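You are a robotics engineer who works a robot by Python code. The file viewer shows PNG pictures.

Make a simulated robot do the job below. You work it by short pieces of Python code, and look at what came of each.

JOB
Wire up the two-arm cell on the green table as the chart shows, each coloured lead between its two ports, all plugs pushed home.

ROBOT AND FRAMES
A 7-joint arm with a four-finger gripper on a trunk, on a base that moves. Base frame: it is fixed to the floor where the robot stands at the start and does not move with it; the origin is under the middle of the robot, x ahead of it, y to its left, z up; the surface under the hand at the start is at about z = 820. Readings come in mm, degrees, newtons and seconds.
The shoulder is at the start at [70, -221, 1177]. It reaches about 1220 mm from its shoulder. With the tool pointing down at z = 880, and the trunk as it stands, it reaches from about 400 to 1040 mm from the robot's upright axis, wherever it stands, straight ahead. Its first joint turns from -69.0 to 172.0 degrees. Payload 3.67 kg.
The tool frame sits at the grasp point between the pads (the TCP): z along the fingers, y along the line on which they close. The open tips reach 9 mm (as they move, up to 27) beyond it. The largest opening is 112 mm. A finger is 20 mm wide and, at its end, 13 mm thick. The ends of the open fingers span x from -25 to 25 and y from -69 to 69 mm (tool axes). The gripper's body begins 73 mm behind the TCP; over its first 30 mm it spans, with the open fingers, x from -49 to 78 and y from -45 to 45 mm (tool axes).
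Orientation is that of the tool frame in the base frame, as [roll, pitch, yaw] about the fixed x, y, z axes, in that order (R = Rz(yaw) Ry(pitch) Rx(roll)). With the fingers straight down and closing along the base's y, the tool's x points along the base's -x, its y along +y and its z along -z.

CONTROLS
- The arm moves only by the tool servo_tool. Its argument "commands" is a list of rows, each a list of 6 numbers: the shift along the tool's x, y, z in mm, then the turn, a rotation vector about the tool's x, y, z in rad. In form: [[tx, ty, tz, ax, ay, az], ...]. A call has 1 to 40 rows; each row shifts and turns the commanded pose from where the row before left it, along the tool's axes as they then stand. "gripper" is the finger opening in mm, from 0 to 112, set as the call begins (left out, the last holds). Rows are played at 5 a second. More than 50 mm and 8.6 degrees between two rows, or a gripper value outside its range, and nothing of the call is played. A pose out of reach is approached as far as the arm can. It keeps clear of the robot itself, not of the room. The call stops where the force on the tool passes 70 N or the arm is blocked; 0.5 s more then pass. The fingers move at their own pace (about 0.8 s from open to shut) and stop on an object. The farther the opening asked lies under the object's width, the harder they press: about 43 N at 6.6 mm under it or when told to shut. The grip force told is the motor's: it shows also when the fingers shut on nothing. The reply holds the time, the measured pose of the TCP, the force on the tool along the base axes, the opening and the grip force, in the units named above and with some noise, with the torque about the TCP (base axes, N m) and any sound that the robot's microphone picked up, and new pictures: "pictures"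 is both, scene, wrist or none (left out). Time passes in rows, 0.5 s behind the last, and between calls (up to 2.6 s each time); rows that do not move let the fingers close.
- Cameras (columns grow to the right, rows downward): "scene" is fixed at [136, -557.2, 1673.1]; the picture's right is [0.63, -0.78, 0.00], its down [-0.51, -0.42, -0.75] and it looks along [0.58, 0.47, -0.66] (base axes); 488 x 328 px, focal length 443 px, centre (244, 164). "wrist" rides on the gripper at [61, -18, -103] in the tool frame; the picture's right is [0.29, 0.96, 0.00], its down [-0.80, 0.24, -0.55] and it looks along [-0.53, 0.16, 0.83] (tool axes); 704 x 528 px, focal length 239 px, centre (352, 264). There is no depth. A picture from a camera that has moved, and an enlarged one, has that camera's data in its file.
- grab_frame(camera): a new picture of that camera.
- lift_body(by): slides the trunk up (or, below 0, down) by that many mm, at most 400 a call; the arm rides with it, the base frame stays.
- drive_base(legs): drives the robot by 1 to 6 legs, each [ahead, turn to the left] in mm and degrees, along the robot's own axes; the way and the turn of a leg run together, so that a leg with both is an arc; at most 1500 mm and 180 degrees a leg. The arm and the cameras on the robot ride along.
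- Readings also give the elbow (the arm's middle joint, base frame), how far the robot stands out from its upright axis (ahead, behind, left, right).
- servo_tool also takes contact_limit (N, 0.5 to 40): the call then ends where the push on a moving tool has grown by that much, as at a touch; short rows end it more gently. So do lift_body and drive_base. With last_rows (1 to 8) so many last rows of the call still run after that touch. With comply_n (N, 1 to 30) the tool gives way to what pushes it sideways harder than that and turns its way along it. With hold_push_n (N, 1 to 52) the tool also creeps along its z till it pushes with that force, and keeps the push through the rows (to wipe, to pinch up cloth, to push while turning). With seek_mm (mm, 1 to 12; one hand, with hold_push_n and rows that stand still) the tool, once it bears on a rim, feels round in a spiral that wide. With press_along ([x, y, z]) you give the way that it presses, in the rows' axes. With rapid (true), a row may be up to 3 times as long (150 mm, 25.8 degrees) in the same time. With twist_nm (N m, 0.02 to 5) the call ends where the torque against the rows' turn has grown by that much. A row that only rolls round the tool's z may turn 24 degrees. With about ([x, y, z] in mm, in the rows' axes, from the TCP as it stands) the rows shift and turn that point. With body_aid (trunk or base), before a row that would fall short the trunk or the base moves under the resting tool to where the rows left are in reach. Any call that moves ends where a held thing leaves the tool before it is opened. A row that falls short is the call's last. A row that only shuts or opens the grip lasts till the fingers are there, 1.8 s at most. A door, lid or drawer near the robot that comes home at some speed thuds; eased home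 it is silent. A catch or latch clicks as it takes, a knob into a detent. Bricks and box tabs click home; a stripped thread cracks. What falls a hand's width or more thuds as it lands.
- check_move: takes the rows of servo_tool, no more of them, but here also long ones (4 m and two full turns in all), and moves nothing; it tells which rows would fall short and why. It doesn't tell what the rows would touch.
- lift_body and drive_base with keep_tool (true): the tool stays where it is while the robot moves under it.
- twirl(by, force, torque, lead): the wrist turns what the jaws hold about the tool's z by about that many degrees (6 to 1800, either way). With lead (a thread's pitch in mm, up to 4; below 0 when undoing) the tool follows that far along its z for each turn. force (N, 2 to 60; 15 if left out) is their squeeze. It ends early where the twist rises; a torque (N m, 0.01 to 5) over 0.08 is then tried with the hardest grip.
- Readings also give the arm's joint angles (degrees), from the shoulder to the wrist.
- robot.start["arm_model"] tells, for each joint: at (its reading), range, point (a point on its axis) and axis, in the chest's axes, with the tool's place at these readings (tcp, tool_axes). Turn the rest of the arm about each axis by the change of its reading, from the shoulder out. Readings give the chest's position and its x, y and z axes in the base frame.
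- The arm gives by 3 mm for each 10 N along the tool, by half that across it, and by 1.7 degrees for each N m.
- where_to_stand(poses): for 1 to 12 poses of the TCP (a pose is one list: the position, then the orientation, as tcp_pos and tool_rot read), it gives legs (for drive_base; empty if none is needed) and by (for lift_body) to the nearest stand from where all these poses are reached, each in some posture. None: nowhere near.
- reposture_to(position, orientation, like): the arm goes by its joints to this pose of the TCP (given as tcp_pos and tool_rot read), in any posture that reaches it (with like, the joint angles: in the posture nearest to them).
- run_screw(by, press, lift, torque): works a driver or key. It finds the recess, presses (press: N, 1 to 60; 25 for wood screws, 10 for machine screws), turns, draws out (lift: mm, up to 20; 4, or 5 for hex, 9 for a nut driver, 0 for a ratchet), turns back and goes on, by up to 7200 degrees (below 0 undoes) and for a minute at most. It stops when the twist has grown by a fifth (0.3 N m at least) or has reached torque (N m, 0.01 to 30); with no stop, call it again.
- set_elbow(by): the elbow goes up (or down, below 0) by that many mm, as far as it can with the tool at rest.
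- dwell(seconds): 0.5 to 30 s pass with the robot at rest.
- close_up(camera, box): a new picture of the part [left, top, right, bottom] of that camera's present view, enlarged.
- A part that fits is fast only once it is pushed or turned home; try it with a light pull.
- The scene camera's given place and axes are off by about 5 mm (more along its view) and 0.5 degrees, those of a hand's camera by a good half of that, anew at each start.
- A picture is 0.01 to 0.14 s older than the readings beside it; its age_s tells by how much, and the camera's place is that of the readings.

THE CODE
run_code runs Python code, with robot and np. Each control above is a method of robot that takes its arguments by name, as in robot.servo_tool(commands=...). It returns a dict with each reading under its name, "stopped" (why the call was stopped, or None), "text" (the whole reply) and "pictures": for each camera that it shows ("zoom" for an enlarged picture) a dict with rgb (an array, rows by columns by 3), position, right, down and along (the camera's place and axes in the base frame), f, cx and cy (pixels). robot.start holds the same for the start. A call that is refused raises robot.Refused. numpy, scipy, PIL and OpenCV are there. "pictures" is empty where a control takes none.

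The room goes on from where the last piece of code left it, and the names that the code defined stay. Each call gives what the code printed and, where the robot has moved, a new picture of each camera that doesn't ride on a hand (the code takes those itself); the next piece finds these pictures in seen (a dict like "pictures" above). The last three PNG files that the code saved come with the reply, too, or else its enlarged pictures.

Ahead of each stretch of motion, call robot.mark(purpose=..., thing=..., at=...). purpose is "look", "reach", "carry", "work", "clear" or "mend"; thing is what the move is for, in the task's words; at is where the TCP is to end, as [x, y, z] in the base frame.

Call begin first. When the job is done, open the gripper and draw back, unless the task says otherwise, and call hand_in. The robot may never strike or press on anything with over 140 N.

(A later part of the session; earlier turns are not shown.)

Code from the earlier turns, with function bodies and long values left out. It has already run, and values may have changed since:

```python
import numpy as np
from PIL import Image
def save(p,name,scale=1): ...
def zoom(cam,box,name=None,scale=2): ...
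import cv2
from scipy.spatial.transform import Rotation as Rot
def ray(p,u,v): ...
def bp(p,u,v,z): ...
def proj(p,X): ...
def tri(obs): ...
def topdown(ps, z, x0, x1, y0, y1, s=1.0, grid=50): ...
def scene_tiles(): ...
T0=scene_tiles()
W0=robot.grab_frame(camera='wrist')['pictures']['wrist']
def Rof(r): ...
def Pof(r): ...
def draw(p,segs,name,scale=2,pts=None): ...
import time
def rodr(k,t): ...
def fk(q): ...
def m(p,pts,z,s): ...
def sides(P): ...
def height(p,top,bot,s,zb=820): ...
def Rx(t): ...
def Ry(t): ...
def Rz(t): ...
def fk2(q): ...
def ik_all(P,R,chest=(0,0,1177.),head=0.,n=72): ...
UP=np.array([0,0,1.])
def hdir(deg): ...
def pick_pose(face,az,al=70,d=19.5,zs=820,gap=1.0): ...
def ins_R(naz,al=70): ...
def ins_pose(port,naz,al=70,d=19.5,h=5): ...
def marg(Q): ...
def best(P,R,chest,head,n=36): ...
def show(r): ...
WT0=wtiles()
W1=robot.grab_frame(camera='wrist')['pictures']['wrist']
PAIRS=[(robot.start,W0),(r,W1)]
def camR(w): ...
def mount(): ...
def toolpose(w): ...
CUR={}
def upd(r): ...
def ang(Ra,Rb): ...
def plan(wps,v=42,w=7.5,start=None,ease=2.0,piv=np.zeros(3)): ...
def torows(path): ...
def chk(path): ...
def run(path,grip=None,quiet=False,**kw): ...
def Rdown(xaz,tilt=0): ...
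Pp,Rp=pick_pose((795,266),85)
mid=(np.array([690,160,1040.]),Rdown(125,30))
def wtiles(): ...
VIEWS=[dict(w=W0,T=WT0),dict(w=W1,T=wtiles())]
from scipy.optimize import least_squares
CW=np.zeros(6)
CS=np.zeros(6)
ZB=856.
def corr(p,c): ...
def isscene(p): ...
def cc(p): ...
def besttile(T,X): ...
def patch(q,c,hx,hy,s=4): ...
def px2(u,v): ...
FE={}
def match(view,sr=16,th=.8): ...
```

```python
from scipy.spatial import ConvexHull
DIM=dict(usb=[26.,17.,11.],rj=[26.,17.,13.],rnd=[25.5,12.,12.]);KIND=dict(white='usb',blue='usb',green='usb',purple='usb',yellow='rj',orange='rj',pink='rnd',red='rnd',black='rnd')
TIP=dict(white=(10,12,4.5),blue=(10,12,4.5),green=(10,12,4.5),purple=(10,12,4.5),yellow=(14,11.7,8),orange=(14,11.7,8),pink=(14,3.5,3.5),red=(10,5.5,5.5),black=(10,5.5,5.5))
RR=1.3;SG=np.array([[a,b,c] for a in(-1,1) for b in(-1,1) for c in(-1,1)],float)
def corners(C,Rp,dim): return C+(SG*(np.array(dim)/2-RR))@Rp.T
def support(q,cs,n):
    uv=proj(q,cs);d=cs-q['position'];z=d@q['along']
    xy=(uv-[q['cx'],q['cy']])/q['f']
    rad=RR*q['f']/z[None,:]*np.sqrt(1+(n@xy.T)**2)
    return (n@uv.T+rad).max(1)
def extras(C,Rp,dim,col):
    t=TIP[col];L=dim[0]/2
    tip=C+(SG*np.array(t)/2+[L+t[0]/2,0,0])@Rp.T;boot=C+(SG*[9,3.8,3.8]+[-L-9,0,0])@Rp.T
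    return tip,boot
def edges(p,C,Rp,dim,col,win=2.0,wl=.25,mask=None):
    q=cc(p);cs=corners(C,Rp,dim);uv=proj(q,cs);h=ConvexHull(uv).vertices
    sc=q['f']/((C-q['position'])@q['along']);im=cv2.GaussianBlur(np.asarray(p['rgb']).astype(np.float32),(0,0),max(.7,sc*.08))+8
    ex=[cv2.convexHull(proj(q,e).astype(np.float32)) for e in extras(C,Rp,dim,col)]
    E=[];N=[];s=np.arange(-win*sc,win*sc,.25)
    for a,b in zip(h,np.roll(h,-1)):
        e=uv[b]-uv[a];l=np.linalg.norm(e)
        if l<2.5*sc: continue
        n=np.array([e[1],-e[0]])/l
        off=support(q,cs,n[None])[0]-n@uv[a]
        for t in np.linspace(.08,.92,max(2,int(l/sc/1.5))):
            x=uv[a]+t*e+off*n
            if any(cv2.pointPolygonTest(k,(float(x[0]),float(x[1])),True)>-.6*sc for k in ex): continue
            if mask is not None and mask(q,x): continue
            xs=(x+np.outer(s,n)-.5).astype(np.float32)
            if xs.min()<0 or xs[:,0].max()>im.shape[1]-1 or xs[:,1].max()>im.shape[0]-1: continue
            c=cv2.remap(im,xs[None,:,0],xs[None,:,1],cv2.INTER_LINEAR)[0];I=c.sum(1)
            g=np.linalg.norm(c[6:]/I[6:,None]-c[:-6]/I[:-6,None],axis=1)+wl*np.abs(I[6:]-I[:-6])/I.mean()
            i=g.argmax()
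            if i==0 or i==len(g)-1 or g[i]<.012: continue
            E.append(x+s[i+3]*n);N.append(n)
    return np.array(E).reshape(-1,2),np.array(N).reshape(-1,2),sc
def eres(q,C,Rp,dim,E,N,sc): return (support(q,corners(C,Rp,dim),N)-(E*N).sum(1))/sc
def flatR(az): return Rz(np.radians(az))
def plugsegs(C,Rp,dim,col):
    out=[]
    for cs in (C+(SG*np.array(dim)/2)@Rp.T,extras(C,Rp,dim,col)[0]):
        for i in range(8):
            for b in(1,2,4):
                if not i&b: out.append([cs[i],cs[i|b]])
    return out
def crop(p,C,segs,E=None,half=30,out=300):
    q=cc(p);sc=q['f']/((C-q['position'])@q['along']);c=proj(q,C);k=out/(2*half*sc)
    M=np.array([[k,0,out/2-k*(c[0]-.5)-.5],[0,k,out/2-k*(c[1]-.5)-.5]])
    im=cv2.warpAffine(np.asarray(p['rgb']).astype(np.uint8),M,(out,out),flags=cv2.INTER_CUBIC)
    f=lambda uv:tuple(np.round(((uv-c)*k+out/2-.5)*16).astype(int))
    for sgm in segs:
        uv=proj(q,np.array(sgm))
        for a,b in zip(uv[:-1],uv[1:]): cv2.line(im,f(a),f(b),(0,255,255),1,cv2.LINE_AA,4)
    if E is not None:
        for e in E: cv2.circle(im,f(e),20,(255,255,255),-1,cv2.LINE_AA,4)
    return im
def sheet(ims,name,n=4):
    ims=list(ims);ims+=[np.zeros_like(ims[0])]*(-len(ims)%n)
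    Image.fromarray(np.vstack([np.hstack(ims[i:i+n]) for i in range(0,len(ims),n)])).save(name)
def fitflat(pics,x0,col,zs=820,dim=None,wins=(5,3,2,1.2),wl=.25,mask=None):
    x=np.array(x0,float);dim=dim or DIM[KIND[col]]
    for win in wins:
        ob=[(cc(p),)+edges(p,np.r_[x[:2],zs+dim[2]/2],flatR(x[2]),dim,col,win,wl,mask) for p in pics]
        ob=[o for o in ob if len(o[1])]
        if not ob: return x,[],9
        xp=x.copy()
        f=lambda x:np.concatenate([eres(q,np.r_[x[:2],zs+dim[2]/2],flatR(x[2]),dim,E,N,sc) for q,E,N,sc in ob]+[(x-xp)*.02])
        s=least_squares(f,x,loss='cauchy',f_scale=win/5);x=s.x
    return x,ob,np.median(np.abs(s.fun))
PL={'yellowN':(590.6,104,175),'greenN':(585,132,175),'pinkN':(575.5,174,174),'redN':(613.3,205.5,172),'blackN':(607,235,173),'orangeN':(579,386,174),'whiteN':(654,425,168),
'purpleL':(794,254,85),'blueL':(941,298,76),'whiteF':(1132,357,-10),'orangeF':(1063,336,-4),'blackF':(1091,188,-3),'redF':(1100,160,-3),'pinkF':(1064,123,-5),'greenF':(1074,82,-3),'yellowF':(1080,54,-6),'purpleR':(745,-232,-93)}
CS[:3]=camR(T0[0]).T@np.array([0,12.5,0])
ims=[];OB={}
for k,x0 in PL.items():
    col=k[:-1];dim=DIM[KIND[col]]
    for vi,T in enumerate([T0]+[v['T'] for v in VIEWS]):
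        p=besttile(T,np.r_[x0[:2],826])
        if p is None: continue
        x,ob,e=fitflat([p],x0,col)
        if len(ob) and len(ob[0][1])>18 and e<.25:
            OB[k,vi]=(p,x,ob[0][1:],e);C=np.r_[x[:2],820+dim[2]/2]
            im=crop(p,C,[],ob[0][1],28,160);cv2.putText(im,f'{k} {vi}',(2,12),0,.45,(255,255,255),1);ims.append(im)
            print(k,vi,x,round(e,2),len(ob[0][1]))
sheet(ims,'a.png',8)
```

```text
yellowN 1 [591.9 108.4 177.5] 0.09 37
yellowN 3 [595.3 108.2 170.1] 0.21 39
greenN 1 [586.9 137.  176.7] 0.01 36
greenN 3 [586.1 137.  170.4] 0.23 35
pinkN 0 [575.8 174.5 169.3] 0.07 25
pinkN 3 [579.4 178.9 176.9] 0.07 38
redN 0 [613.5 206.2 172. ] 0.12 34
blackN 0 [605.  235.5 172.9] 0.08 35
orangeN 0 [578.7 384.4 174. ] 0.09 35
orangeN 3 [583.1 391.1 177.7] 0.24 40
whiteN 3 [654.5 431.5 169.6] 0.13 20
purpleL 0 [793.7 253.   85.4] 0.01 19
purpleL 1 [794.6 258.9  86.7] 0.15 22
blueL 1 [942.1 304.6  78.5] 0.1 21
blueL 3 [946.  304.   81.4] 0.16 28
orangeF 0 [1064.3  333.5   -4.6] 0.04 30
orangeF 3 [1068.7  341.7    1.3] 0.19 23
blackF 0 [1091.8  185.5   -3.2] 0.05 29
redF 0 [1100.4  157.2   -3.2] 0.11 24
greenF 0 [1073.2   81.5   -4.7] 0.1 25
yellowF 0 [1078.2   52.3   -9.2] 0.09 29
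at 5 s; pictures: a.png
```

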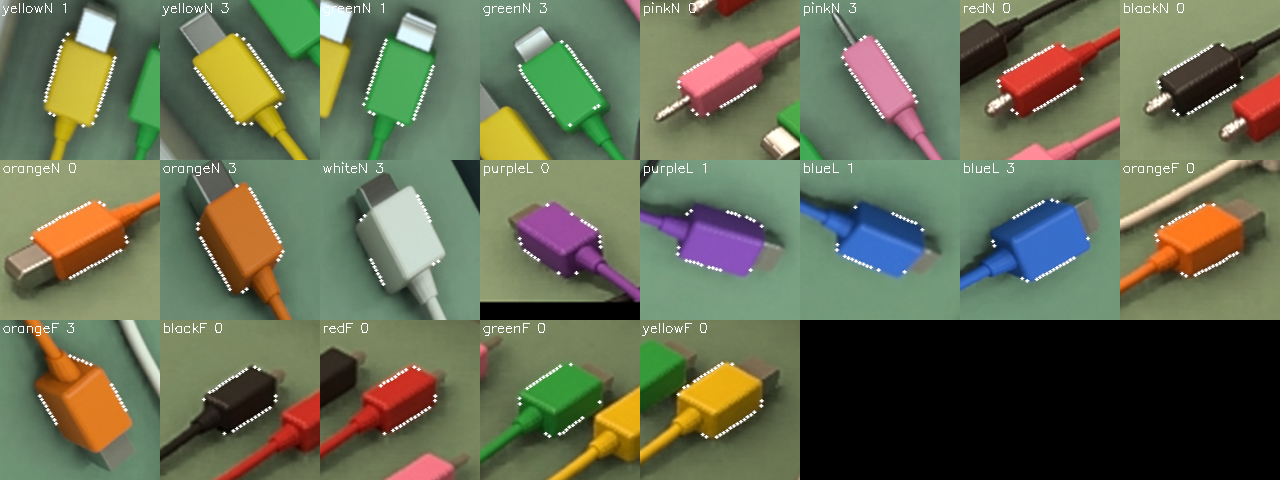

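```python
def coarse(p,x0,col,zs=820,dim=None,sr=8,ar=12):
    dim=dim or DIM[KIND[col]];q=cc(p);C=np.r_[x0[:2],zs+dim[2]/2];sc=q['f']/((C-q['position'])@q['along'])
    im=cv2.GaussianBlur(np.asarray(p['rgb']).astype(np.float32),(0,0),1)+10;ch=im/im.sum(2,keepdims=True)
    if col in('black','white'): ch=np.dstack([ch,.06*np.log(im.sum(2))])
    c=proj(q,C);u,v=c.astype(int);k=max(1,int(2.5*sc));cp=np.median(ch[max(v-k,0):v+k+1,max(u-k,0):u+k+1].reshape(-1,ch.shape[2]),0)
    d=np.linalg.norm(ch-cp,axis=2);k=int(35*sc);bg=np.median(d[max(v-k,0):v+k,max(u-k,0):u+k])
    Mk=np.clip(1-2*d/bg,-.6,.6).astype(np.float32);pad=int(45*sc);Mk=cv2.copyMakeBorder(Mk,pad,pad,pad,pad,cv2.BORDER_CONSTANT,value=0)
    b=None;h=int(28*sc);s=int(sr*sc)
    for da in np.arange(-ar,ar+1,3):
        uv=proj(q,C+(SG*(np.array(dim)/2-.3))@flatR(x0[2]+da).T)-[u,v]+h
        t=np.zeros((2*h+1,2*h+1),np.uint8);cv2.fillConvexPoly(t,cv2.convexHull(np.round((uv-.5)*16).astype(np.int32)),1,8,4)
        M=cv2.matchTemplate(Mk[v+pad-h-s:v+pad+h+s+1,u+pad-h-s:u+pad+h+s+1],t.astype(np.float32),cv2.TM_CCORR)
        i,j=np.unravel_index(M.argmax(),M.shape)
        if b is None or M[i,j]>b[0]: b=(M[i,j],np.r_[bp(q,c[0]+j-s,c[1]+i-s,C[2])[:2],x0[2]+da],M[i,j]/t.sum())
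    return b[1],b[2]
def collect():
    ims=[];OB={}
    for k,x0 in PL.items():
        col=k[:-1];dim=DIM[KIND[col]]
        for vi,T in enumerate([T0]+[v['T'] for v in VIEWS]):
            p=besttile(T,np.r_[x0[:2],826])
            if p is None: continue
            x1,s=coarse(p,x0,col)
            x,ob,e=fitflat([p],x1,col,wins=(2.5,2,1.5))
            if len(ob) and len(ob[0][1])>14 and e<.45 and np.linalg.norm(x[:2]-x1[:2])<2:
                OB[k,vi]=(p,x,ob[0][1:],e);C=np.r_[x[:2],820+dim[2]/2]
                im=crop(p,C,[],ob[0][1],28,160);cv2.putText(im,f'{k} {vi} {e:.2f}',(2,12),0,.45,(255,255,255),1);ims.append(im)
    sheet(ims,'a.png',8);return OB
OB=collect()
```

```text
at 5 s; pictures: a.png
```

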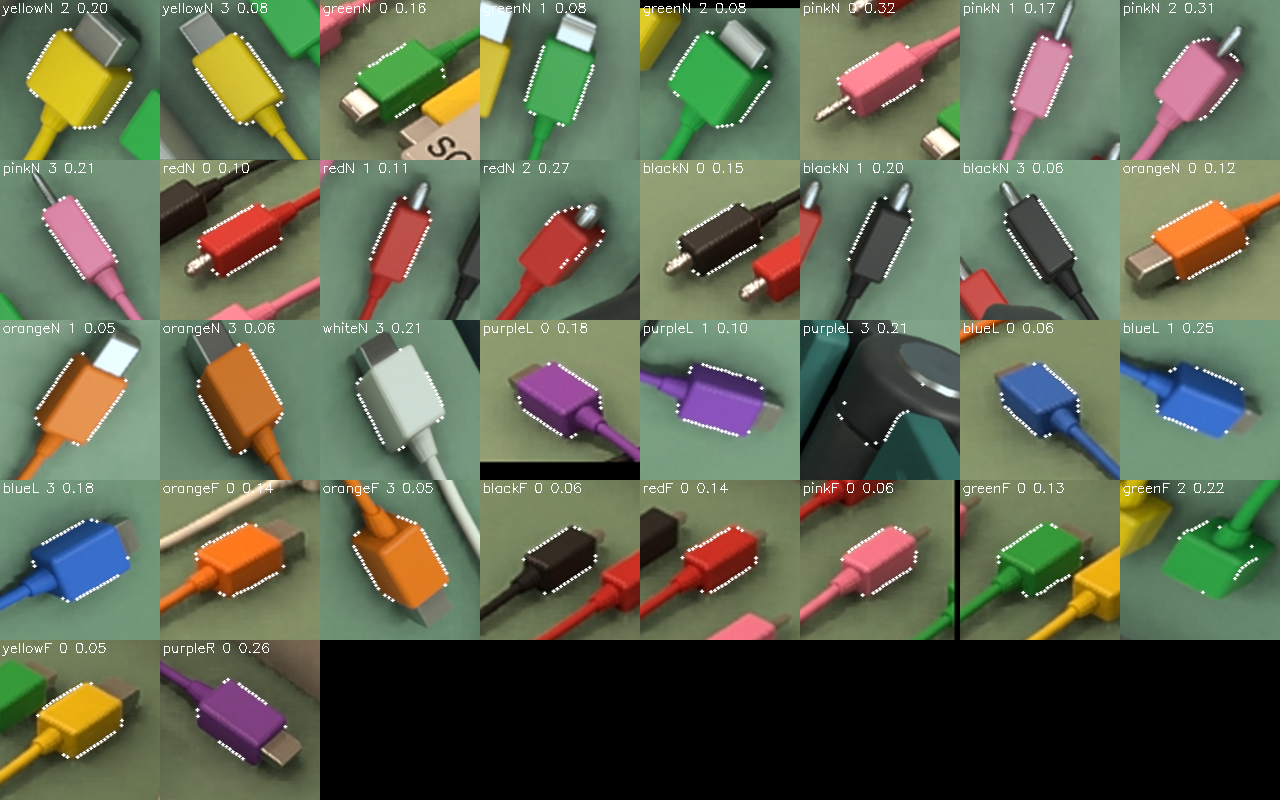

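```python
for k in [('purpleL',3),('greenF',2),('redN',2),('pinkN',2)]: OB.pop(k,None)
ZS=820.
def lite(p): return {k:v for k,v in p.items() if k!='rgb'}
def BA(sp=.4,sa=.06,verbose=True):
    global CW,CS,ZS,ZB
    fk_=[k for k in FE];pk=sorted({k for k,_ in OB});kinds=list(DIM);nv=len(VIEWS)
    x0=np.r_[CW,CS,ZS,ZB,np.ravel([DIM[k] for k in kinds]),np.zeros(6*nv),np.ravel([FE[k]['X'][:2] for k in fk_]),np.ravel([PL[k] for k in pk])]
    iv=23;i1=iv+6*nv;i2=i1+2*len(fk_)
    S0=lite(T0[0])
    def f(x,parts=False):
        cw,cs,zs,zb=x[:6],x[6:12],x[12],x[13];dims=dict(zip(kinds,x[14:23].reshape(3,3)));dv=x[iv:i1].reshape(-1,6)
        FX=dict(zip(fk_,np.c_[x[i1:i2].reshape(-1,2),np.full(len(fk_),zb)]));PX=dict(zip(pk,x[i2:].reshape(-1,3)))
        cams=[corr(S0,cs)]+[corr(lite(v['w']),cw+dv[i]) for i,v in enumerate(VIEWS)]
        def cam(vi,p): q=dict(cams[vi]);q['f'],q['cx'],q['cy']=p['f'],p['cx'],p['cy'];return q
        r1=[]
        for k in fk_:
            F=FE[k];vi=F.get('vi',0);q=cam(vi,F['ref']);r1.append((proj(q,FX[k])-F['uv'])/q['f']*((FX[k]-q['position'])@q['along'])/.15)
        for i,v in enumerate(VIEWS):
            for k,(p,uv,s,_) in v.get('m',{}).items():
                q=cam(i+1,p);r1.append((proj(q,FX[k])-uv)/q['f']*((FX[k]-q['position'])@q['along'])/.15)
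        r2=[]
        for (k,vi),(p,_,(E,N,sc),_) in OB.items():
            dim=dims[KIND[k[:-1]]];r2.append(eres(cam(vi,p),np.r_[PX[k][:2],zs+dim[2]/2],flatR(PX[k][2]),dim,E,N,sc)/.5)
        r3=np.r_[cw[:3]/3,cw[3:]/.3,cs[:3]/7,cs[3:]/.5,(zs-820)/5,(dv/[sp,sp,sp,sa,sa,sa]).ravel(),(x[i2:]-x0[i2:])*.01]
        r1=np.concatenate(r1);r2=np.concatenate(r2)
        if parts: return r1,r2,dv
        rob=lambda r:np.sign(r)*np.sqrt(4*np.log1p(r*r/4))
        return np.r_[rob(r1),rob(r2),r3]
    s=least_squares(f,x0,max_nfev=25);x=s.x
    CW,CS,ZS,ZB=x[:6],x[6:12],x[12],x[13]
    for k,d in zip(kinds,x[14:23].reshape(3,3)): DIM[k]=list(d)
    for k,d in zip(fk_,x[i1:i2].reshape(-1,2)): FE[k]['X']=np.r_[d,ZB]
    for k,d in zip(pk,x[i2:].reshape(-1,3)): PL[k]=tuple(d)
    sd=np.sqrt(np.diag(np.linalg.inv(s.jac.T@s.jac)));r1,r2,dv=f(x,True)
    if verbose:
        with np.printoptions(precision=2):
            print('CW',CW,sd[:6]);print('CS',CS,sd[6:12]);print('z',x[12:14],sd[12:14],'dims',x[14:23]);print('rms',np.median(np.abs(r1))*.15,np.median(np.abs(r2))*.5);print(dv)
for k in PL:
    xs=[o[1] for (kk,vi),o in OB.items() if kk==k]
    if xs: PL[k]=tuple(np.mean(xs,0))
t=time.time();BA();print(time.time()-t)
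for k in PL: print(k,np.array(PL[k]))
```

```text
CW [-1.32  0.13 -2.05 -0.02 -0.17  0.02] [1.01 0.86 2.03 0.05 0.06 0.11]
CS [-0.72  1.55 -0.12  0.37 -0.38  0.2 ] [1.48 1.23 3.02 0.03 0.09 0.08]
z [819.29 858.26] [2.28 2.22] dims [26.1  16.5  11.65 26.6  17.57 11.88 26.13 12.08 11.33]
rms 0.026457675165645848 0.1334896721591008
[[ 0.09 -0.18  0.01 -0.04  0.03  0.04]
 [-0.13  0.17 -0.17 -0.01 -0.03 -0.03]
 [ 0.02  0.01  0.12  0.05 -0.   -0.01]]
22.448042154312134
yellowN [592.6 106.  173.7]
greenN [587.  134.7 178.7]
pinkN [577.2 177.3 174. ]
redN [615.1 209.3 174.5]
blackN [606.7 239.3 174.5]
orangeN [580.3 391.3 173. ]
whiteN [652.9 430.8 171.2]
purpleL [796.5 257.   88.2]
blueL [945.1 302.4  78. ]
whiteF [1132  357  -10]
orangeF [1071.2  340.8   -4.6]
blackF [1097.5  189.9   -4.5]
redF [1105.7  161.4   -7. ]
pinkF [1068.   124.6   -0.8]
greenF [1077.1   83.3   -9. ]
yellowF [1082.8   54.7   -8.9]
purpleR [ 745.8 -233.6 -104.3]
at 5 s; pictures: none, as the robot has not moved
```

```python
x=np.array(PL['purpleL']);az=86.5
Pp,Rp=pick_pose(x[:2]+13*hdir(az)[:2],az,zs=ZS)
pre=(Pp-22*hdir(az)+40*UP,Rp)
r=run(plan([pre]))
VIEWS.append(dict(w=CUR['w'],T=wtiles()));save(CUR['w'],'a.png',1.5)
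z=zoom('scene',[120,90,280,220],'b.png')
```

```text
t 8.4 P [795.1, 212.3, 892.4] rot [-179.6, -69.8, 85.9] F [0.3, -0.9, 0.5] M [0.02, 0.0, 0.0] open 26.9 0.1 q [101.2, 58.8, 50.5, 105.4, 39.8, -14.4, 43.2] stop None
  err [-0.5  0.3 -0.8] 0.32
at 8 s; pictures: scene, a.png, b.png
```

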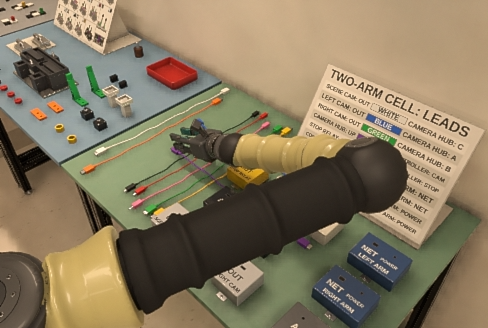

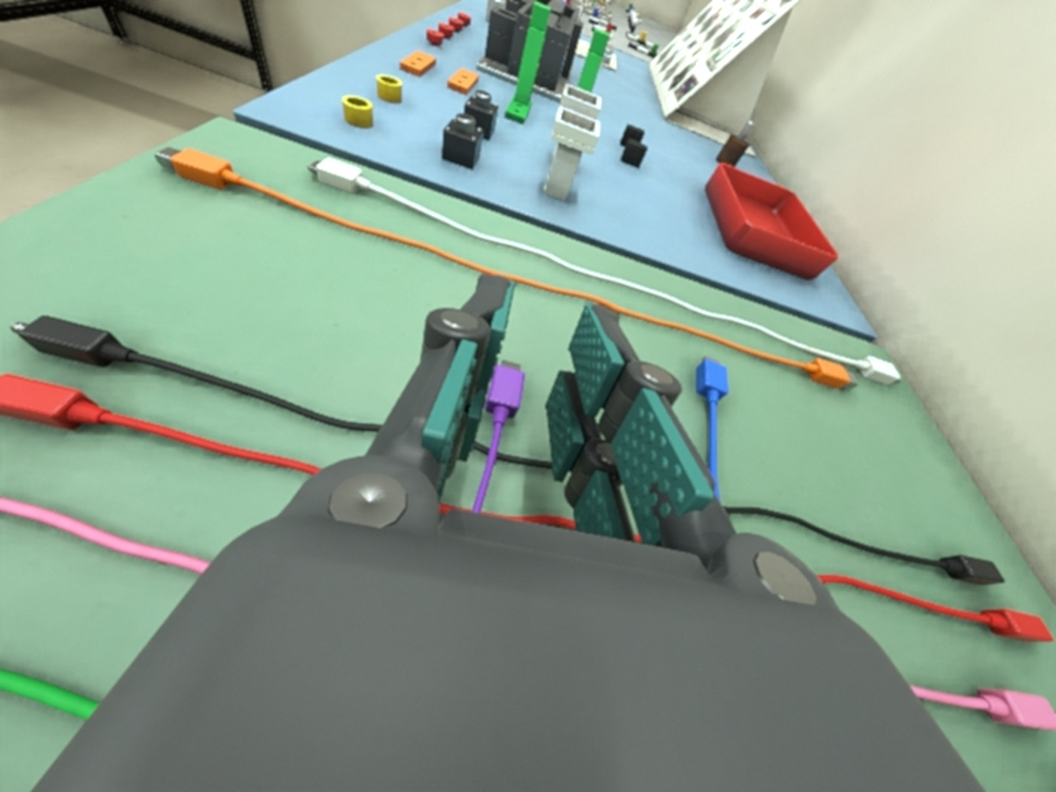

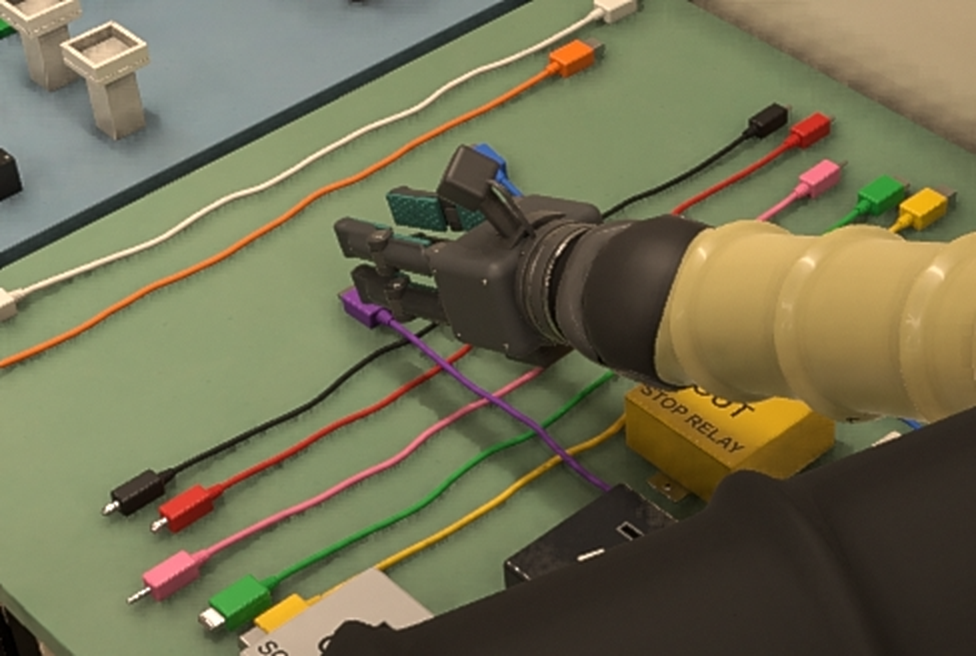

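```python
def addview(vi,keys):
    ims=[]
    for k in keys:
        col=k[:-1];dim=DIM[KIND[col]];x0=PL[k];p=besttile(VIEWS[vi-1]['T'],np.r_[x0[:2],826])
        if p is None: continue
        x1,s=coarse(p,x0,col,ZS,ar=6);x,ob,e=fitflat([p],x1,col,ZS,wins=(2.5,2,1.5))
        if len(ob) and len(ob[0][1])>12 and e<.45:
            OB[k,vi]=(p,x,ob[0][1:],e);im=crop(p,np.r_[x[:2],826],[],ob[0][1],28,240);cv2.putText(im,f'{k} {vi} {e:.2f}',(2,12),0,.45,(255,255,255),1);ims.append(im);print(k,x-np.array(x0))
    sheet(ims,'a.png',5)
addview(4,['purpleL','blueL','orangeN','whiteN','blackN','orangeF','blackF','redF','whiteF'])
zp=zoom('wrist',[300,175,440,335],'b.png',1.5)
zs_=zoom('scene',[165,105,235,160],'c.png')
```

```text
purpleL [-1.1  0.9  1.8]
blueL [-1.6  0.2  0.7]
orangeN [-0.3 -0.  -1.7]
whiteN [-0.1  0.7 -3.9]
blackN [-0.4  0.6  2.5]
orangeF [-2.   0.1 -8.1]
blackF [-1.7  1.1  0.6]
redF [-1.6  1.2  1. ]
whiteF [ 7.8  5.8 -3.5]
at 8 s; pictures: a.png, b.png, c.png
```

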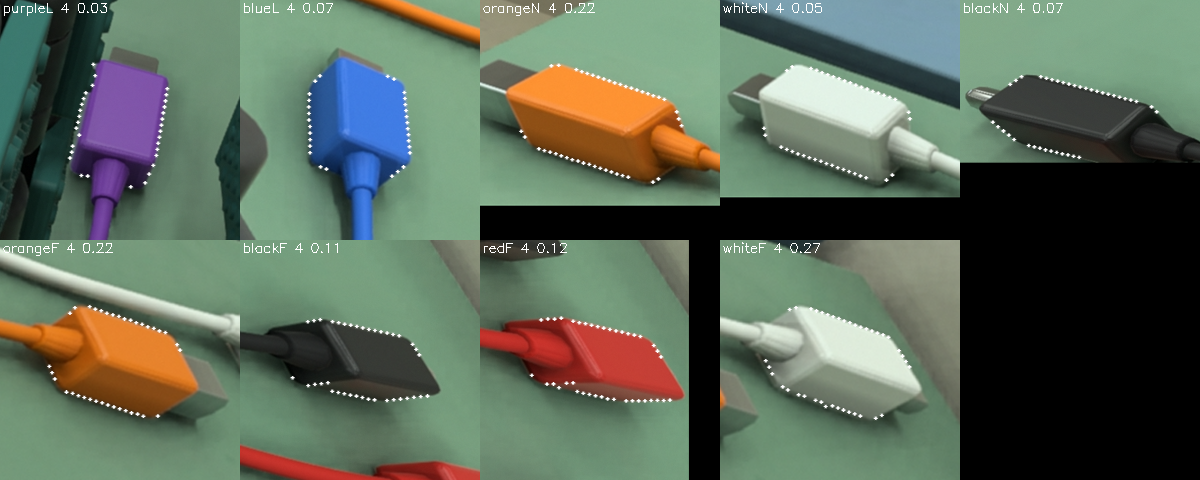

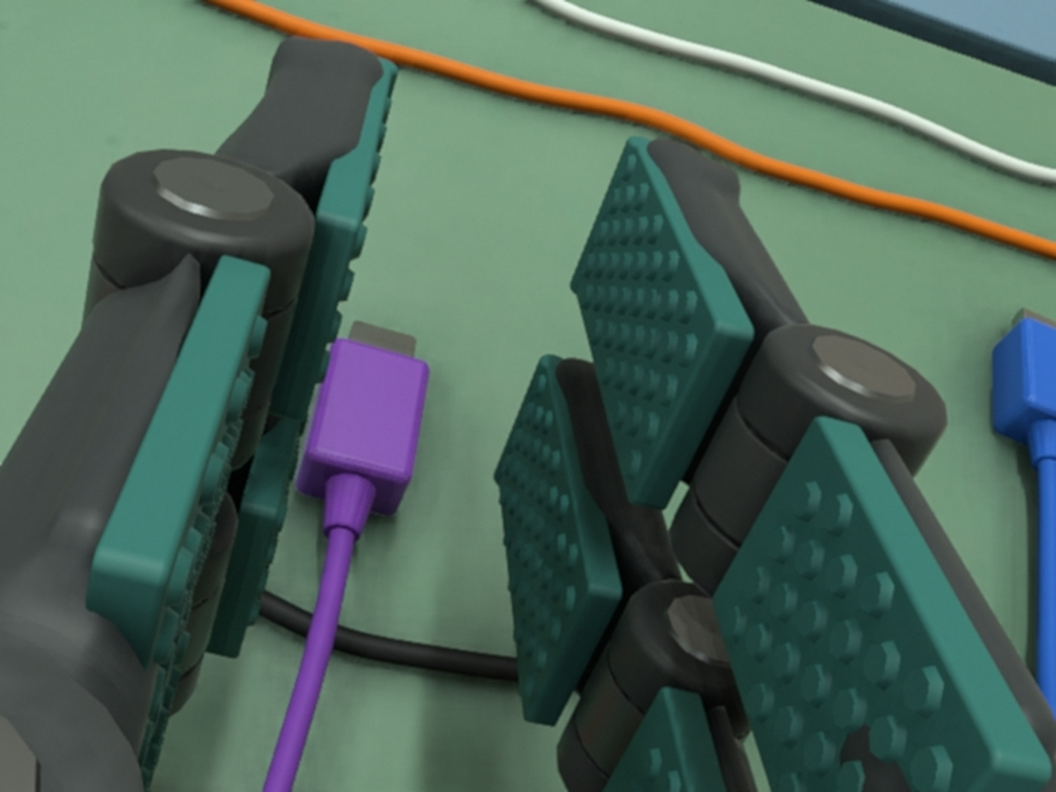

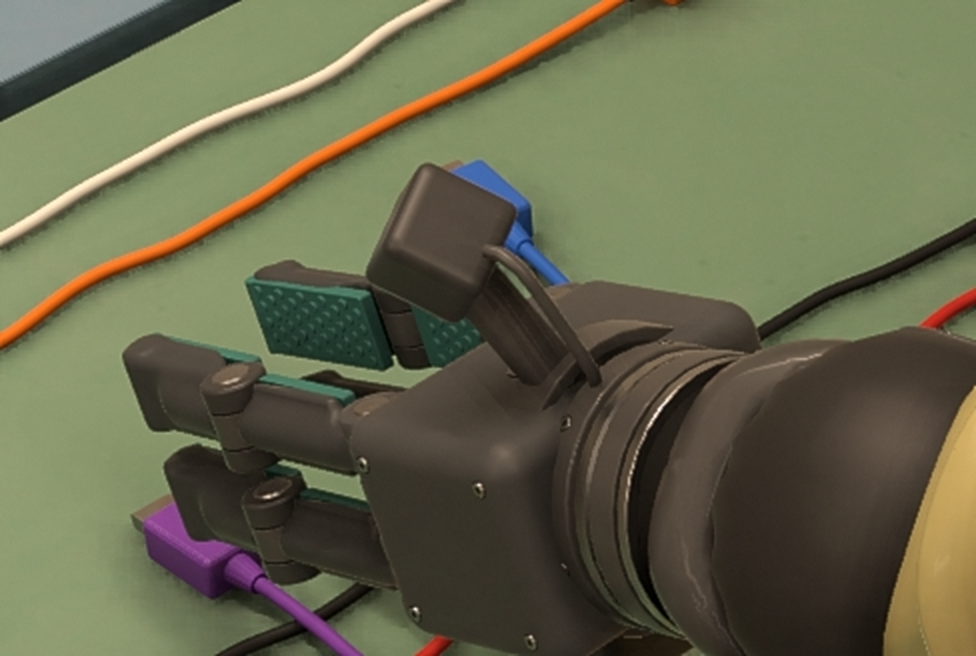

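```python
BA()
def tool_cam(p):
    q=cc(p);P,R=toolpose(p);q['position']=R.T@(q['position']-P)
    for k in('right','down','along'): q[k]=R.T@q[k]
    return q
qt=tool_cam(zp);print('cam in tool',qt['position'])
def onY(q,u,v,y):
    o,d=ray(q,u,v);return o+d*(y-o[1])/d[1]
for nm,(u,v) in dict(Aout=(631,138),Ain=(570,287),Bin=(542,357),Bout=(494,477),Aout_base=(722,330),Ain_base=(630,503),Bin_base=(592,592),Bout_base=(527,720)).items():
    print(nm,onY(qt,u/1.5,v/1.5,13.9))
qs=cc(zs_);P,R=CUR['P'],CUR['R']
print('scene',[R.T@(tri([(qs,a/2,b/2),(cc(zp),u/1.5,v/1.5)])[0]-P) for (a,b),(u,v) in [((246,280),(631,138)),((266,346),(570,287))]])
# free pitch / roll per plug
for k in ['purpleL','blueL','orangeN','orangeF','blackN','greenN','pinkN','whiteN']:
    ob=[(cc(o[0]),)+o[2] for (kk,vi),o in OB.items() if kk==k];dim=DIM[KIND[k[:-1]]]
    f=lambda x:np.concatenate([eres(q,x[:3],Rot.from_euler('xyz',x[3:6],degrees=True).as_matrix(),x[6:],E,N,sc) for q,E,N,sc in ob]+[(x[6:]-dim)*.05])
    s=least_squares(f,np.r_[PL[k][:2],ZS+6,0,0,PL[k][2],dim],loss='cauchy',f_scale=.4);print(k,len(ob),s.x,np.median(np.abs(s.fun)).round(2))
```

```text
CW [-0.75  0.04 -2.14 -0.01 -0.14 -0.04] [0.59 0.42 1.16 0.05 0.04 0.06]
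CS [-0.52  0.98 -0.33  0.36 -0.41  0.14] [1.15 0.77 1.87 0.03 0.06 0.05]
z [819.08 858.16] [1.17 1.13] dims [26.13 16.47 11.86 26.64 17.69 11.59 26.24 12.2  11.46]
rms 0.022456834019399782 0.14881105858255858
[[ 0.03 -0.09  0.03 -0.05  0.03  0.04]
 [-0.11  0.22 -0.16 -0.01 -0.02 -0.04]
 [-0.04 -0.25  0.18  0.06 -0.02 -0.01]
 [ 0.11  0.12 -0.08  0.    0.01  0.02]]
cam in tool [  61.4  -18.7 -104.1]
Aout [25.4 13.9 21.6]
Ain [ 6.4 13.9 22.2]
Bin [-3.6 13.9 22.2]
Bout [-22.4  13.9  22.2]
Aout_base [ 27.   13.9 -25.2]
Ain_base [  8.9  13.9 -23.8]
Bin_base [ -0.5  13.9 -24.9]
Bout_base [-17.8  13.9 -24.3]
scene [array([24.2, 15.4, 26.9]), array([ 5.6, 15. , 27.2])]
purpleL 3 [796.  257.5 825.3   1.8  -1.6  89.5  25.7  16.5  11.9] 0.13
blueL 4 [945.6 303.8 824.3   0.5   0.2  79.5  26.1  16.   11.9] 0.19
orangeN 4 [580.2 391.9 824.9  -1.6  -2.2 174.8  25.9  18.   11.5] 0.25
orangeF 3 [1071.7  342.2  825.     1.7    2.4   -1.7   26.8   17.3   11.7] 0.17
blackN 4 [606.8 239.8 824.8  -0.5  -2.8 174.9  26.   12.2  11.7] 0.11
greenN 3 [586.7 135.3 824.5  -6.1  -1.9 179.6  26.4  15.5  11.8] 0.22
pinkN 3 [577.  177.6 824.9  10.2   1.8 175.   25.8  11.8   8.7] 0.23
whiteN 2 [653.2 431.1 825.4 -13.9   0.2 171.4  26.2  17.4   9.9] 0.07
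at 8 s; pictures: none, as the robot has not moved
```

```python
ZT=26.8;XB=24.7
for k in DIM: DIM[k][0]=26.1;DIM[k][2]=11.9
DIM['usb'][1]=16.3;DIM['rj'][1]=17.7;DIM['rnd'][1]=12.1
def pick_pose(cen,az,al=70,d=19.,zs=None,gap=1.0):
    zs=ZS if zs is None else zs
    R=Rdown(az,al);a=hdir(az);B=np.array([cen[0],cen[1],zs+gap])+(13-d)*a
    return B+XB*R[:,0]-ZT*R[:,2],R
def cornerB(): return CUR['P']-XB*CUR['R'][:,0]+ZT*CUR['R'][:,2]
x=np.array(PL['purpleL']);print(x)
Pp,Rp=pick_pose(x,88.5)
robot.mark(purpose='reach',thing='purple lead, left plug',at=Pp.round().tolist())
r=run(plan([(Pp,Rp)],v=6,ease=1),contact_limit=4)
print(cornerB())
zp=zoom('wrist',[300,175,440,335],'b.png',1.5)
zs_=zoom('scene',[160,125,215,170],'c.png')
```

```text
[796.4 257.9  88.6]
t 10.8 P [797.8, 233.5, 852.2] rot [179.1, -69.9, 89.4] F [-0.6, -0.1, 0.8] M [-0.02, 0.0, -0.04] open 26.9 0.0 q [95.8, 55.4, 52.8, 101.0, 40.2, -17.0, 40.4] stop None
  err [ 0.6 -1.6 -0.5] 0.3
[797.  250.2 819.6]
at 11 s; pictures: scene, b.png, c.png
```

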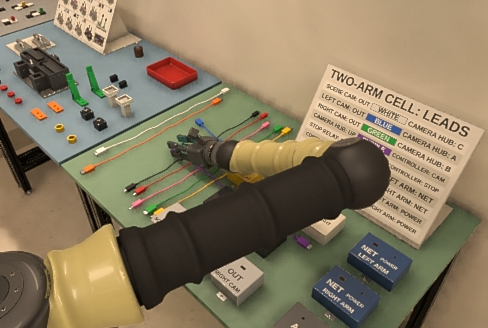

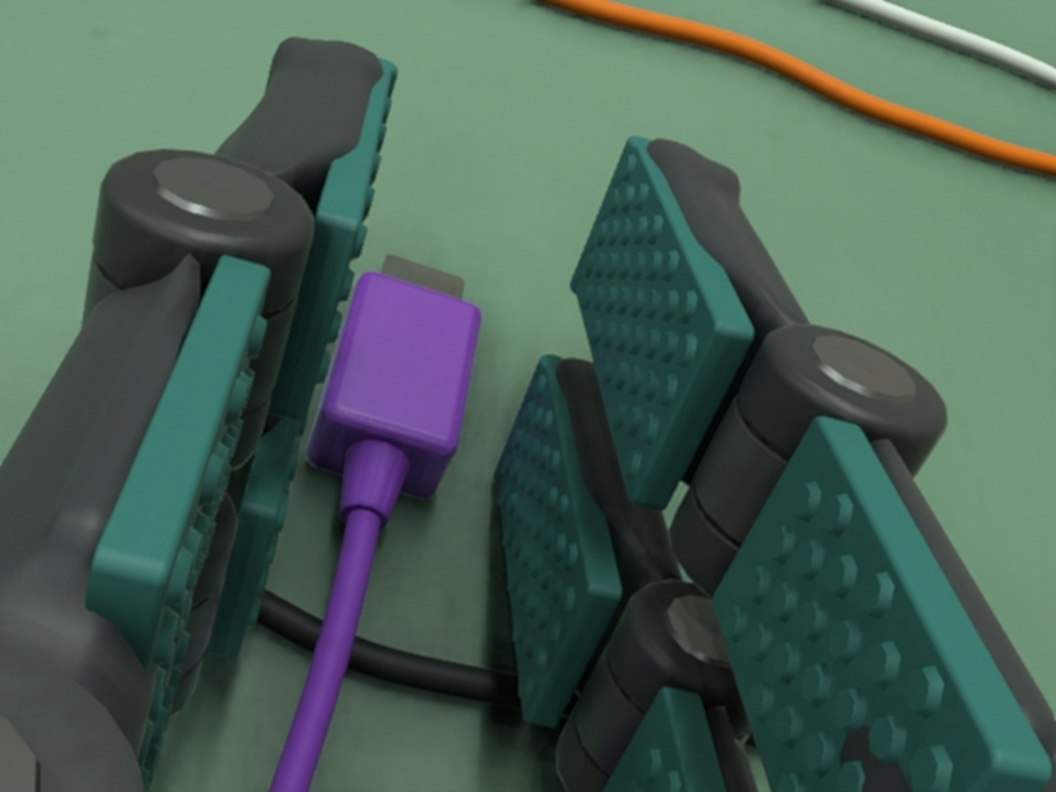

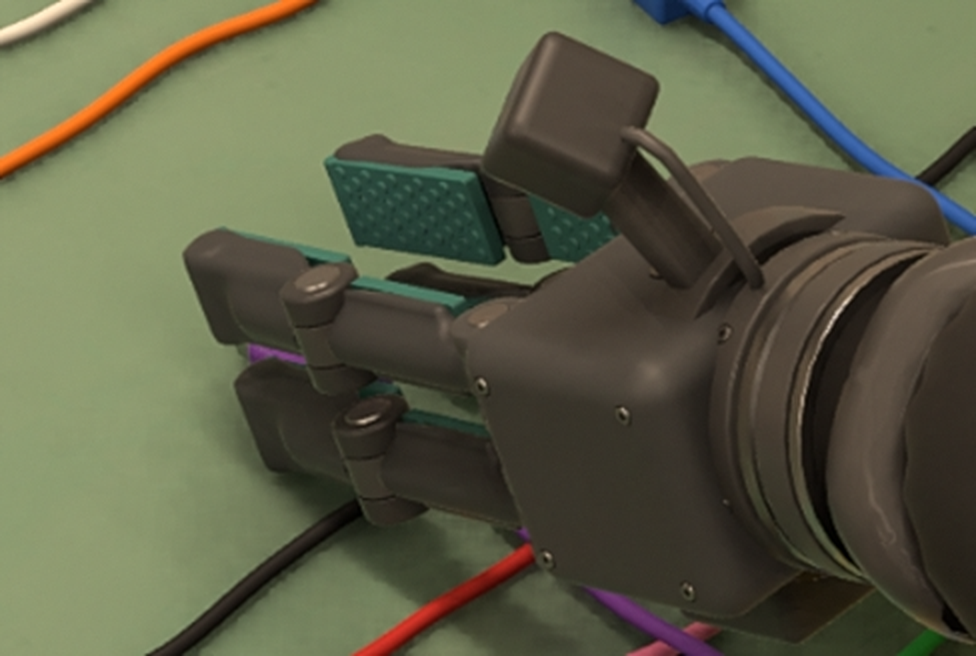

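```python
def meas(col,x0,zs=None,name='a.png',p=None,dim=None,ar=9,sr=8,wins=(2.5,1.5,1.0)):
    zs=ZS if zs is None else zs;dim=dim or DIM[KIND[col]]
    if p is None:
        q=cc(CUR['w']);C=np.r_[x0[:2],zs+6];u,v=proj(q,C);h=max(45,q['f']/((C-q['position'])@q['along'])*34)
        p=zoom('wrist',[int(max(0,u-h*4/3)),int(max(0,v-h)),int(min(704,u+h*4/3)),int(min(528,v+h))])
    x1,s=coarse(p,x0,col,zs,dim,ar=ar,sr=sr);x,ob,e=fitflat([p],x1,col,zs,dim,wins=wins)
    C=np.r_[x[:2],zs+dim[2]/2]
    if name: sheet([crop(p,C,plugsegs(C,flatR(x[2]),dim,col),None,32,500),crop(p,C,[],ob[0][1] if ob else None,32,500)],name,2)
    b=flatR(x[2]).T@(cornerB()-C);print(col,x,'res',round(e,2),'cornerB rel: d',round(13-b[0],1),'lat',round(b[1],1),'h',round(b[2]+dim[2]/2,1))
    return x,p,ob
x,p,ob=meas('purple',PL['purpleL'])
VIEWS.append(dict(w=CUR['w'],T=wtiles()))
for rr,w in PAIRS:
    R=Rof(rr);print(np.round(R.T@(w['position']-Pof(rr)),2).tolist())
```

```text
purple [795.6 256.8  90.6] res 0.21 cornerB rel: d 19.6 lat -1.4 h 0.5
[60.39, -17.01, -103.01]
[59.81, -16.39, -101.9]
[61.71, -17.76, -102.7]
[60.26, -19.32, -101.66]
[60.53, -19.42, -102.04]
at 11 s; pictures: a.png
```

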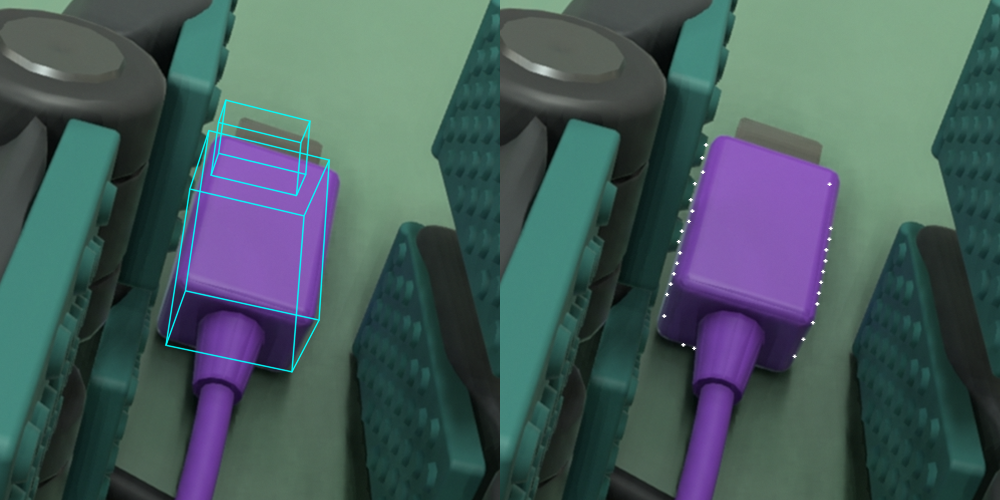

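```python
_t,_Rm=mount();MT=(np.array([60.8,-18.,-102.6]),_Rm)
def mount(): return MT
CUR['P'],CUR['R']=toolpose(CUR['w'])
NN=np.c_[np.cos(np.linspace(0,2*np.pi,240,endpoint=False)),np.sin(np.linspace(0,2*np.pi,240,endpoint=False))]
def sdist(q,C,Rp,dim,E): return (E@NN.T-support(q,corners(C,Rp,dim),NN)[None]).max(1)
def colmask(p,col,seed,sc):
    im=cv2.GaussianBlur(np.asarray(p['rgb']).astype(np.float32),(0,0),.8)+6;I=im.sum(2);ch=im/I[...,None]
    u,v=np.round(seed).astype(int);k=max(1,int(2*sc));sl=(slice(max(v-k,0),v+k+1),slice(max(u-k,0),u+k+1))
    cp=np.median(ch[sl].reshape(-1,3),0);Ip=np.median(I[sl])
    if col=='black': M=(I<Ip*1.45)&(np.linalg.norm(ch-cp,axis=2)<.035)
    elif col=='white': M=(I>Ip*.5)&(np.linalg.norm(ch-cp,axis=2)<.028)
    else:
        e=cp-1/3;s=np.linalg.norm(e);e/=s;a=(ch-1/3)@e;o=np.linalg.norm(ch-1/3-a[...,None]*e,axis=2)
        M=(a>s*(.62 if col=='green' else .4))&(o<.012+.42*a)
    M=cv2.morphologyEx(M.astype(np.uint8),cv2.MORPH_CLOSE,np.ones((3,3),np.uint8))
    n,lab=cv2.connectedComponents(M);l=np.bincount(lab[sl].ravel(),minlength=2)[1:].argmax()+1
    return (lab==l).astype(np.uint8)
def contour(M):
    B=(cv2.resize(cv2.GaussianBlur(M.astype(np.float32),(0,0),1),None,fx=4,fy=4,interpolation=cv2.INTER_LINEAR)>.5).astype(np.uint8)
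    cs,_=cv2.findContours(B,cv2.RETR_EXTERNAL,cv2.CHAIN_APPROX_NONE)
    if not cs: return np.zeros((0,2))
    E=(max(cs,key=len)[::6,0]+.5)/4
    return E[(E.min(1)>2)&(E[:,0]<M.shape[1]-2)&(E[:,1]<M.shape[0]-2)]
def fitmask(obs,posef,x0,col,dim,prior,inw=1.,its=(2,1,.5,.3)):
    # obs: list of (q,E); posef(x)->(C,R)
    x=np.array(x0,float);xp=x.copy()
    for fs in its:
        C,Rp=posef(x);sel=[]
        for q,E in obs:
            sc=q['f']/((C-q['position'])@q['along']);d=sdist(q,C,Rp,dim,E)/sc
            tip,boot=[cv2.convexHull(proj(q,e).astype(np.float32)) for e in extras(C,Rp,dim,col)]
            tf=((q['position']-C)@Rp[:,0])>dim[0]/2
            ok=np.array([abs(di)<2+3*fs and cv2.pointPolygonTest(boot,(float(e[0]),float(e[1])),True)<-.3*sc and not(tf and cv2.pointPolygonTest(tip,(float(e[0]),float(e[1])),True)>-.6*sc) for e,di in zip(E,d)],bool)
            sel.append((q,E[ok],sc))
        def f(x):
            C,Rp=posef(x);r=np.concatenate([sdist(q,C,Rp,dim,E)/sc for q,E,sc in sel if len(E)])
            r=np.where(r<0,inw*r,r);return np.r_[np.sign(r)*fs*np.sqrt(np.log1p((r/fs)**2)),(x-xp)*prior]
        s=least_squares(f,x,diff_step=None,x_scale=1.);x=s.x
    return x,sel,np.median(np.abs(s.fun))
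def wzoom(C,half=34):
    q=cc(CUR['w']);u,v=proj(q,C);h=max(44,q['f']/((C-q['position'])@q['along'])*half)
    return zoom('wrist',[int(max(0,u-h*4/3)),int(max(0,v-h)),int(min(704,u+h*4/3)),int(min(528,v+h))])
def szoom(C,h=28):
    u,v=proj(cc(seen['scene']),C);return zoom('scene',[int(max(0,u-h*1.49)),int(max(0,v-h)),int(min(488,u+h*1.49)),int(min(328,v+h))])
def meas(col,x0,zs=None,name='a.png',ps=None,dim=None,ar=9,sr=8):
    zs=ZS if zs is None else zs;dim=dim or DIM[KIND[col]];C=np.r_[x0[:2],zs+dim[2]/2]
    ps=ps or [wzoom(C)]
    x1,s=coarse(ps[0],x0,col,zs,dim,ar=ar,sr=sr);C=np.r_[x1[:2],C[2]];obs=[]
    for p in ps:
        q=cc(p);obs.append((q,contour(colmask(p,col,proj(q,C),q['f']/((C-q['position'])@q['along'])))))
    pf=lambda x:(np.r_[x[:2],C[2]],flatR(x[2]))
    x,sel,e=fitmask(obs,pf,x1,col,dim,.02);C,Rp=pf(x)
    if name: sheet(sum([[crop(p,C,plugsegs(C,Rp,dim,col),None,32,400),crop(p,C,[],s[1][::2],32,400)] for p,s in zip(ps,sel)],[]),name,2)
    b=Rp.T@(cornerB()-C);print(col,x,'res',round(e,2),'cornerB rel: d',round(13-b[0],1),'lat',round(b[1],1),'h',round(b[2]+dim[2]/2,1))
    return x
x=meas('purple',PL['purpleL'])
```

```text
purple [795.5 256.7  86.2] res 0.18 cornerB rel: d 19.2 lat -1.9 h 0.1
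at 11 s; pictures: a.png
```

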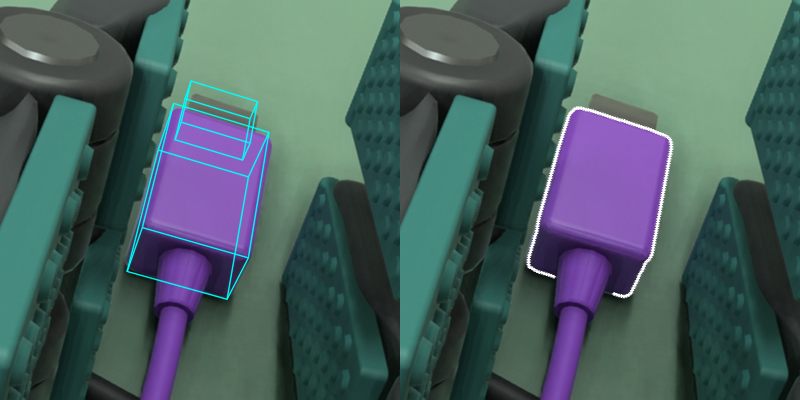

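```python
GOOD=list(OB.keys())+[('purpleL',5),('yellowN',1),('whiteN',0),('whiteF',0),('yellowF',2),('greenF',2),('pinkF',2),('redF',2),('blackF',2),('pinkN',2),('blueL',5),('orangeN',5),('whiteN',5),('orangeF',5),('whiteF',3),('blackN',5)]
def recollect():
    ims=[];OB.clear()
    for k,vi in GOOD:
        col=k[:-1];dim=DIM[KIND[col]];x0=np.array(PL[k]);C=np.r_[x0[:2],ZS+6];p=besttile(([T0]+[v['T'] for v in VIEWS])[vi],C)
        if p is None: continue
        try:
            q=cc(p);E=contour(colmask(p,col,proj(q,C),q['f']/((C-q['position'])@q['along'])))
            pf=lambda x:(np.r_[x[:2],C[2]],flatR(x[2]));x,sel,e=fitmask([(q,E)],pf,x0,col,dim,.02)
        except Exception as ex: continue
        _,E,sc=sel[0]
        if len(E)<25 or e>.3: continue
        E=E[::max(1,len(E)//40)];C,Rp=pf(x);N=NN[(E@NN.T-support(q,corners(C,Rp,dim),NN)[None]).argmax(1)]
        OB[k,vi]=(p,x,(E,N,sc),e);im=crop(p,C,[],E,26,150);cv2.putText(im,f'{k} {vi} {x[2]:.0f}',(2,12),0,.45,(255,255,255),1);ims.append(im)
    sheet(ims,'a.png',9)
recollect();BA();recollect();BA()
for k in PL: print(k,np.array(PL[k]))
```

```text
CW [ 0.58 -0.39 -0.46 -0.07 -0.17 -0.11] [0.48 0.36 1.   0.04 0.03 0.05]
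CS [-1.67  0.59  0.18  0.34 -0.36  0.11] [1.06 0.66 1.56 0.02 0.05 0.04]
z [816.88 856.53] [0.97 0.95] dims [26.46 16.93 12.12 26.75 17.68 12.53 26.55 12.19 12.61]
rms 0.027461225729647498 0.16883742607510094
[[-0.11 -0.03  0.21 -0.05  0.04  0.06]
 [ 0.01  0.28 -0.22 -0.07 -0.06 -0.04]
 [-0.18 -0.44  0.16  0.06  0.03  0.03]
 [-0.22  0.4   0.02  0.02 -0.03  0.03]
 [ 0.5  -0.21 -0.18  0.04  0.01 -0.08]]
CW [ 0.12 -0.55 -0.44 -0.09 -0.15 -0.06] [0.47 0.36 1.   0.04 0.03 0.05]
CS [-1.65  1.63  2.    0.37 -0.38  0.13] [0.95 0.66 1.49 0.02 0.05 0.04]
z [817.02 856.62] [0.97 0.95] dims [26.37 17.01 12.21 26.79 17.89 12.41 26.65 12.05 12.82]
rms 0.025601816563694594 0.1840869911154277
[[ 0.06 -0.04  0.21 -0.01  0.04  0.05]
 [-0.04  0.22 -0.4  -0.08 -0.06 -0.04]
 [-0.07 -0.25  0.26  0.1   0.    0.03]
 [-0.29  0.28  0.14 -0.03 -0.02  0.03]
 [ 0.37 -0.21 -0.21  0.02  0.03 -0.07]]
yellowN [593.3 107.6 173.7]
greenN [587.8 136.3 176.9]
pinkN [577.7 178.8 174.8]
redN [615.6 211.  174.2]
blackN [608.3 241.  173.4]
orangeN [580.9 393.2 174. ]
whiteN [652.7 434.  172.3]
purpleL [797.4 259.3  85.1]
blueL [946.  304.8  74.1]
whiteF [1143.9  365.3   -8.9]
orangeF [1072.   343.1   -5.7]
blackF [1097.2  192.7   -5.6]
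redF [1106.5  163.9   -6.5]
pinkF [1068.2  126.9   -2.9]
greenF [1078.2   86.1   -4.4]
yellowF [1084.6   57.    -5.4]
purpleR [ 747.1 -232.2  -95.3]
at 11 s; pictures: a.png
```

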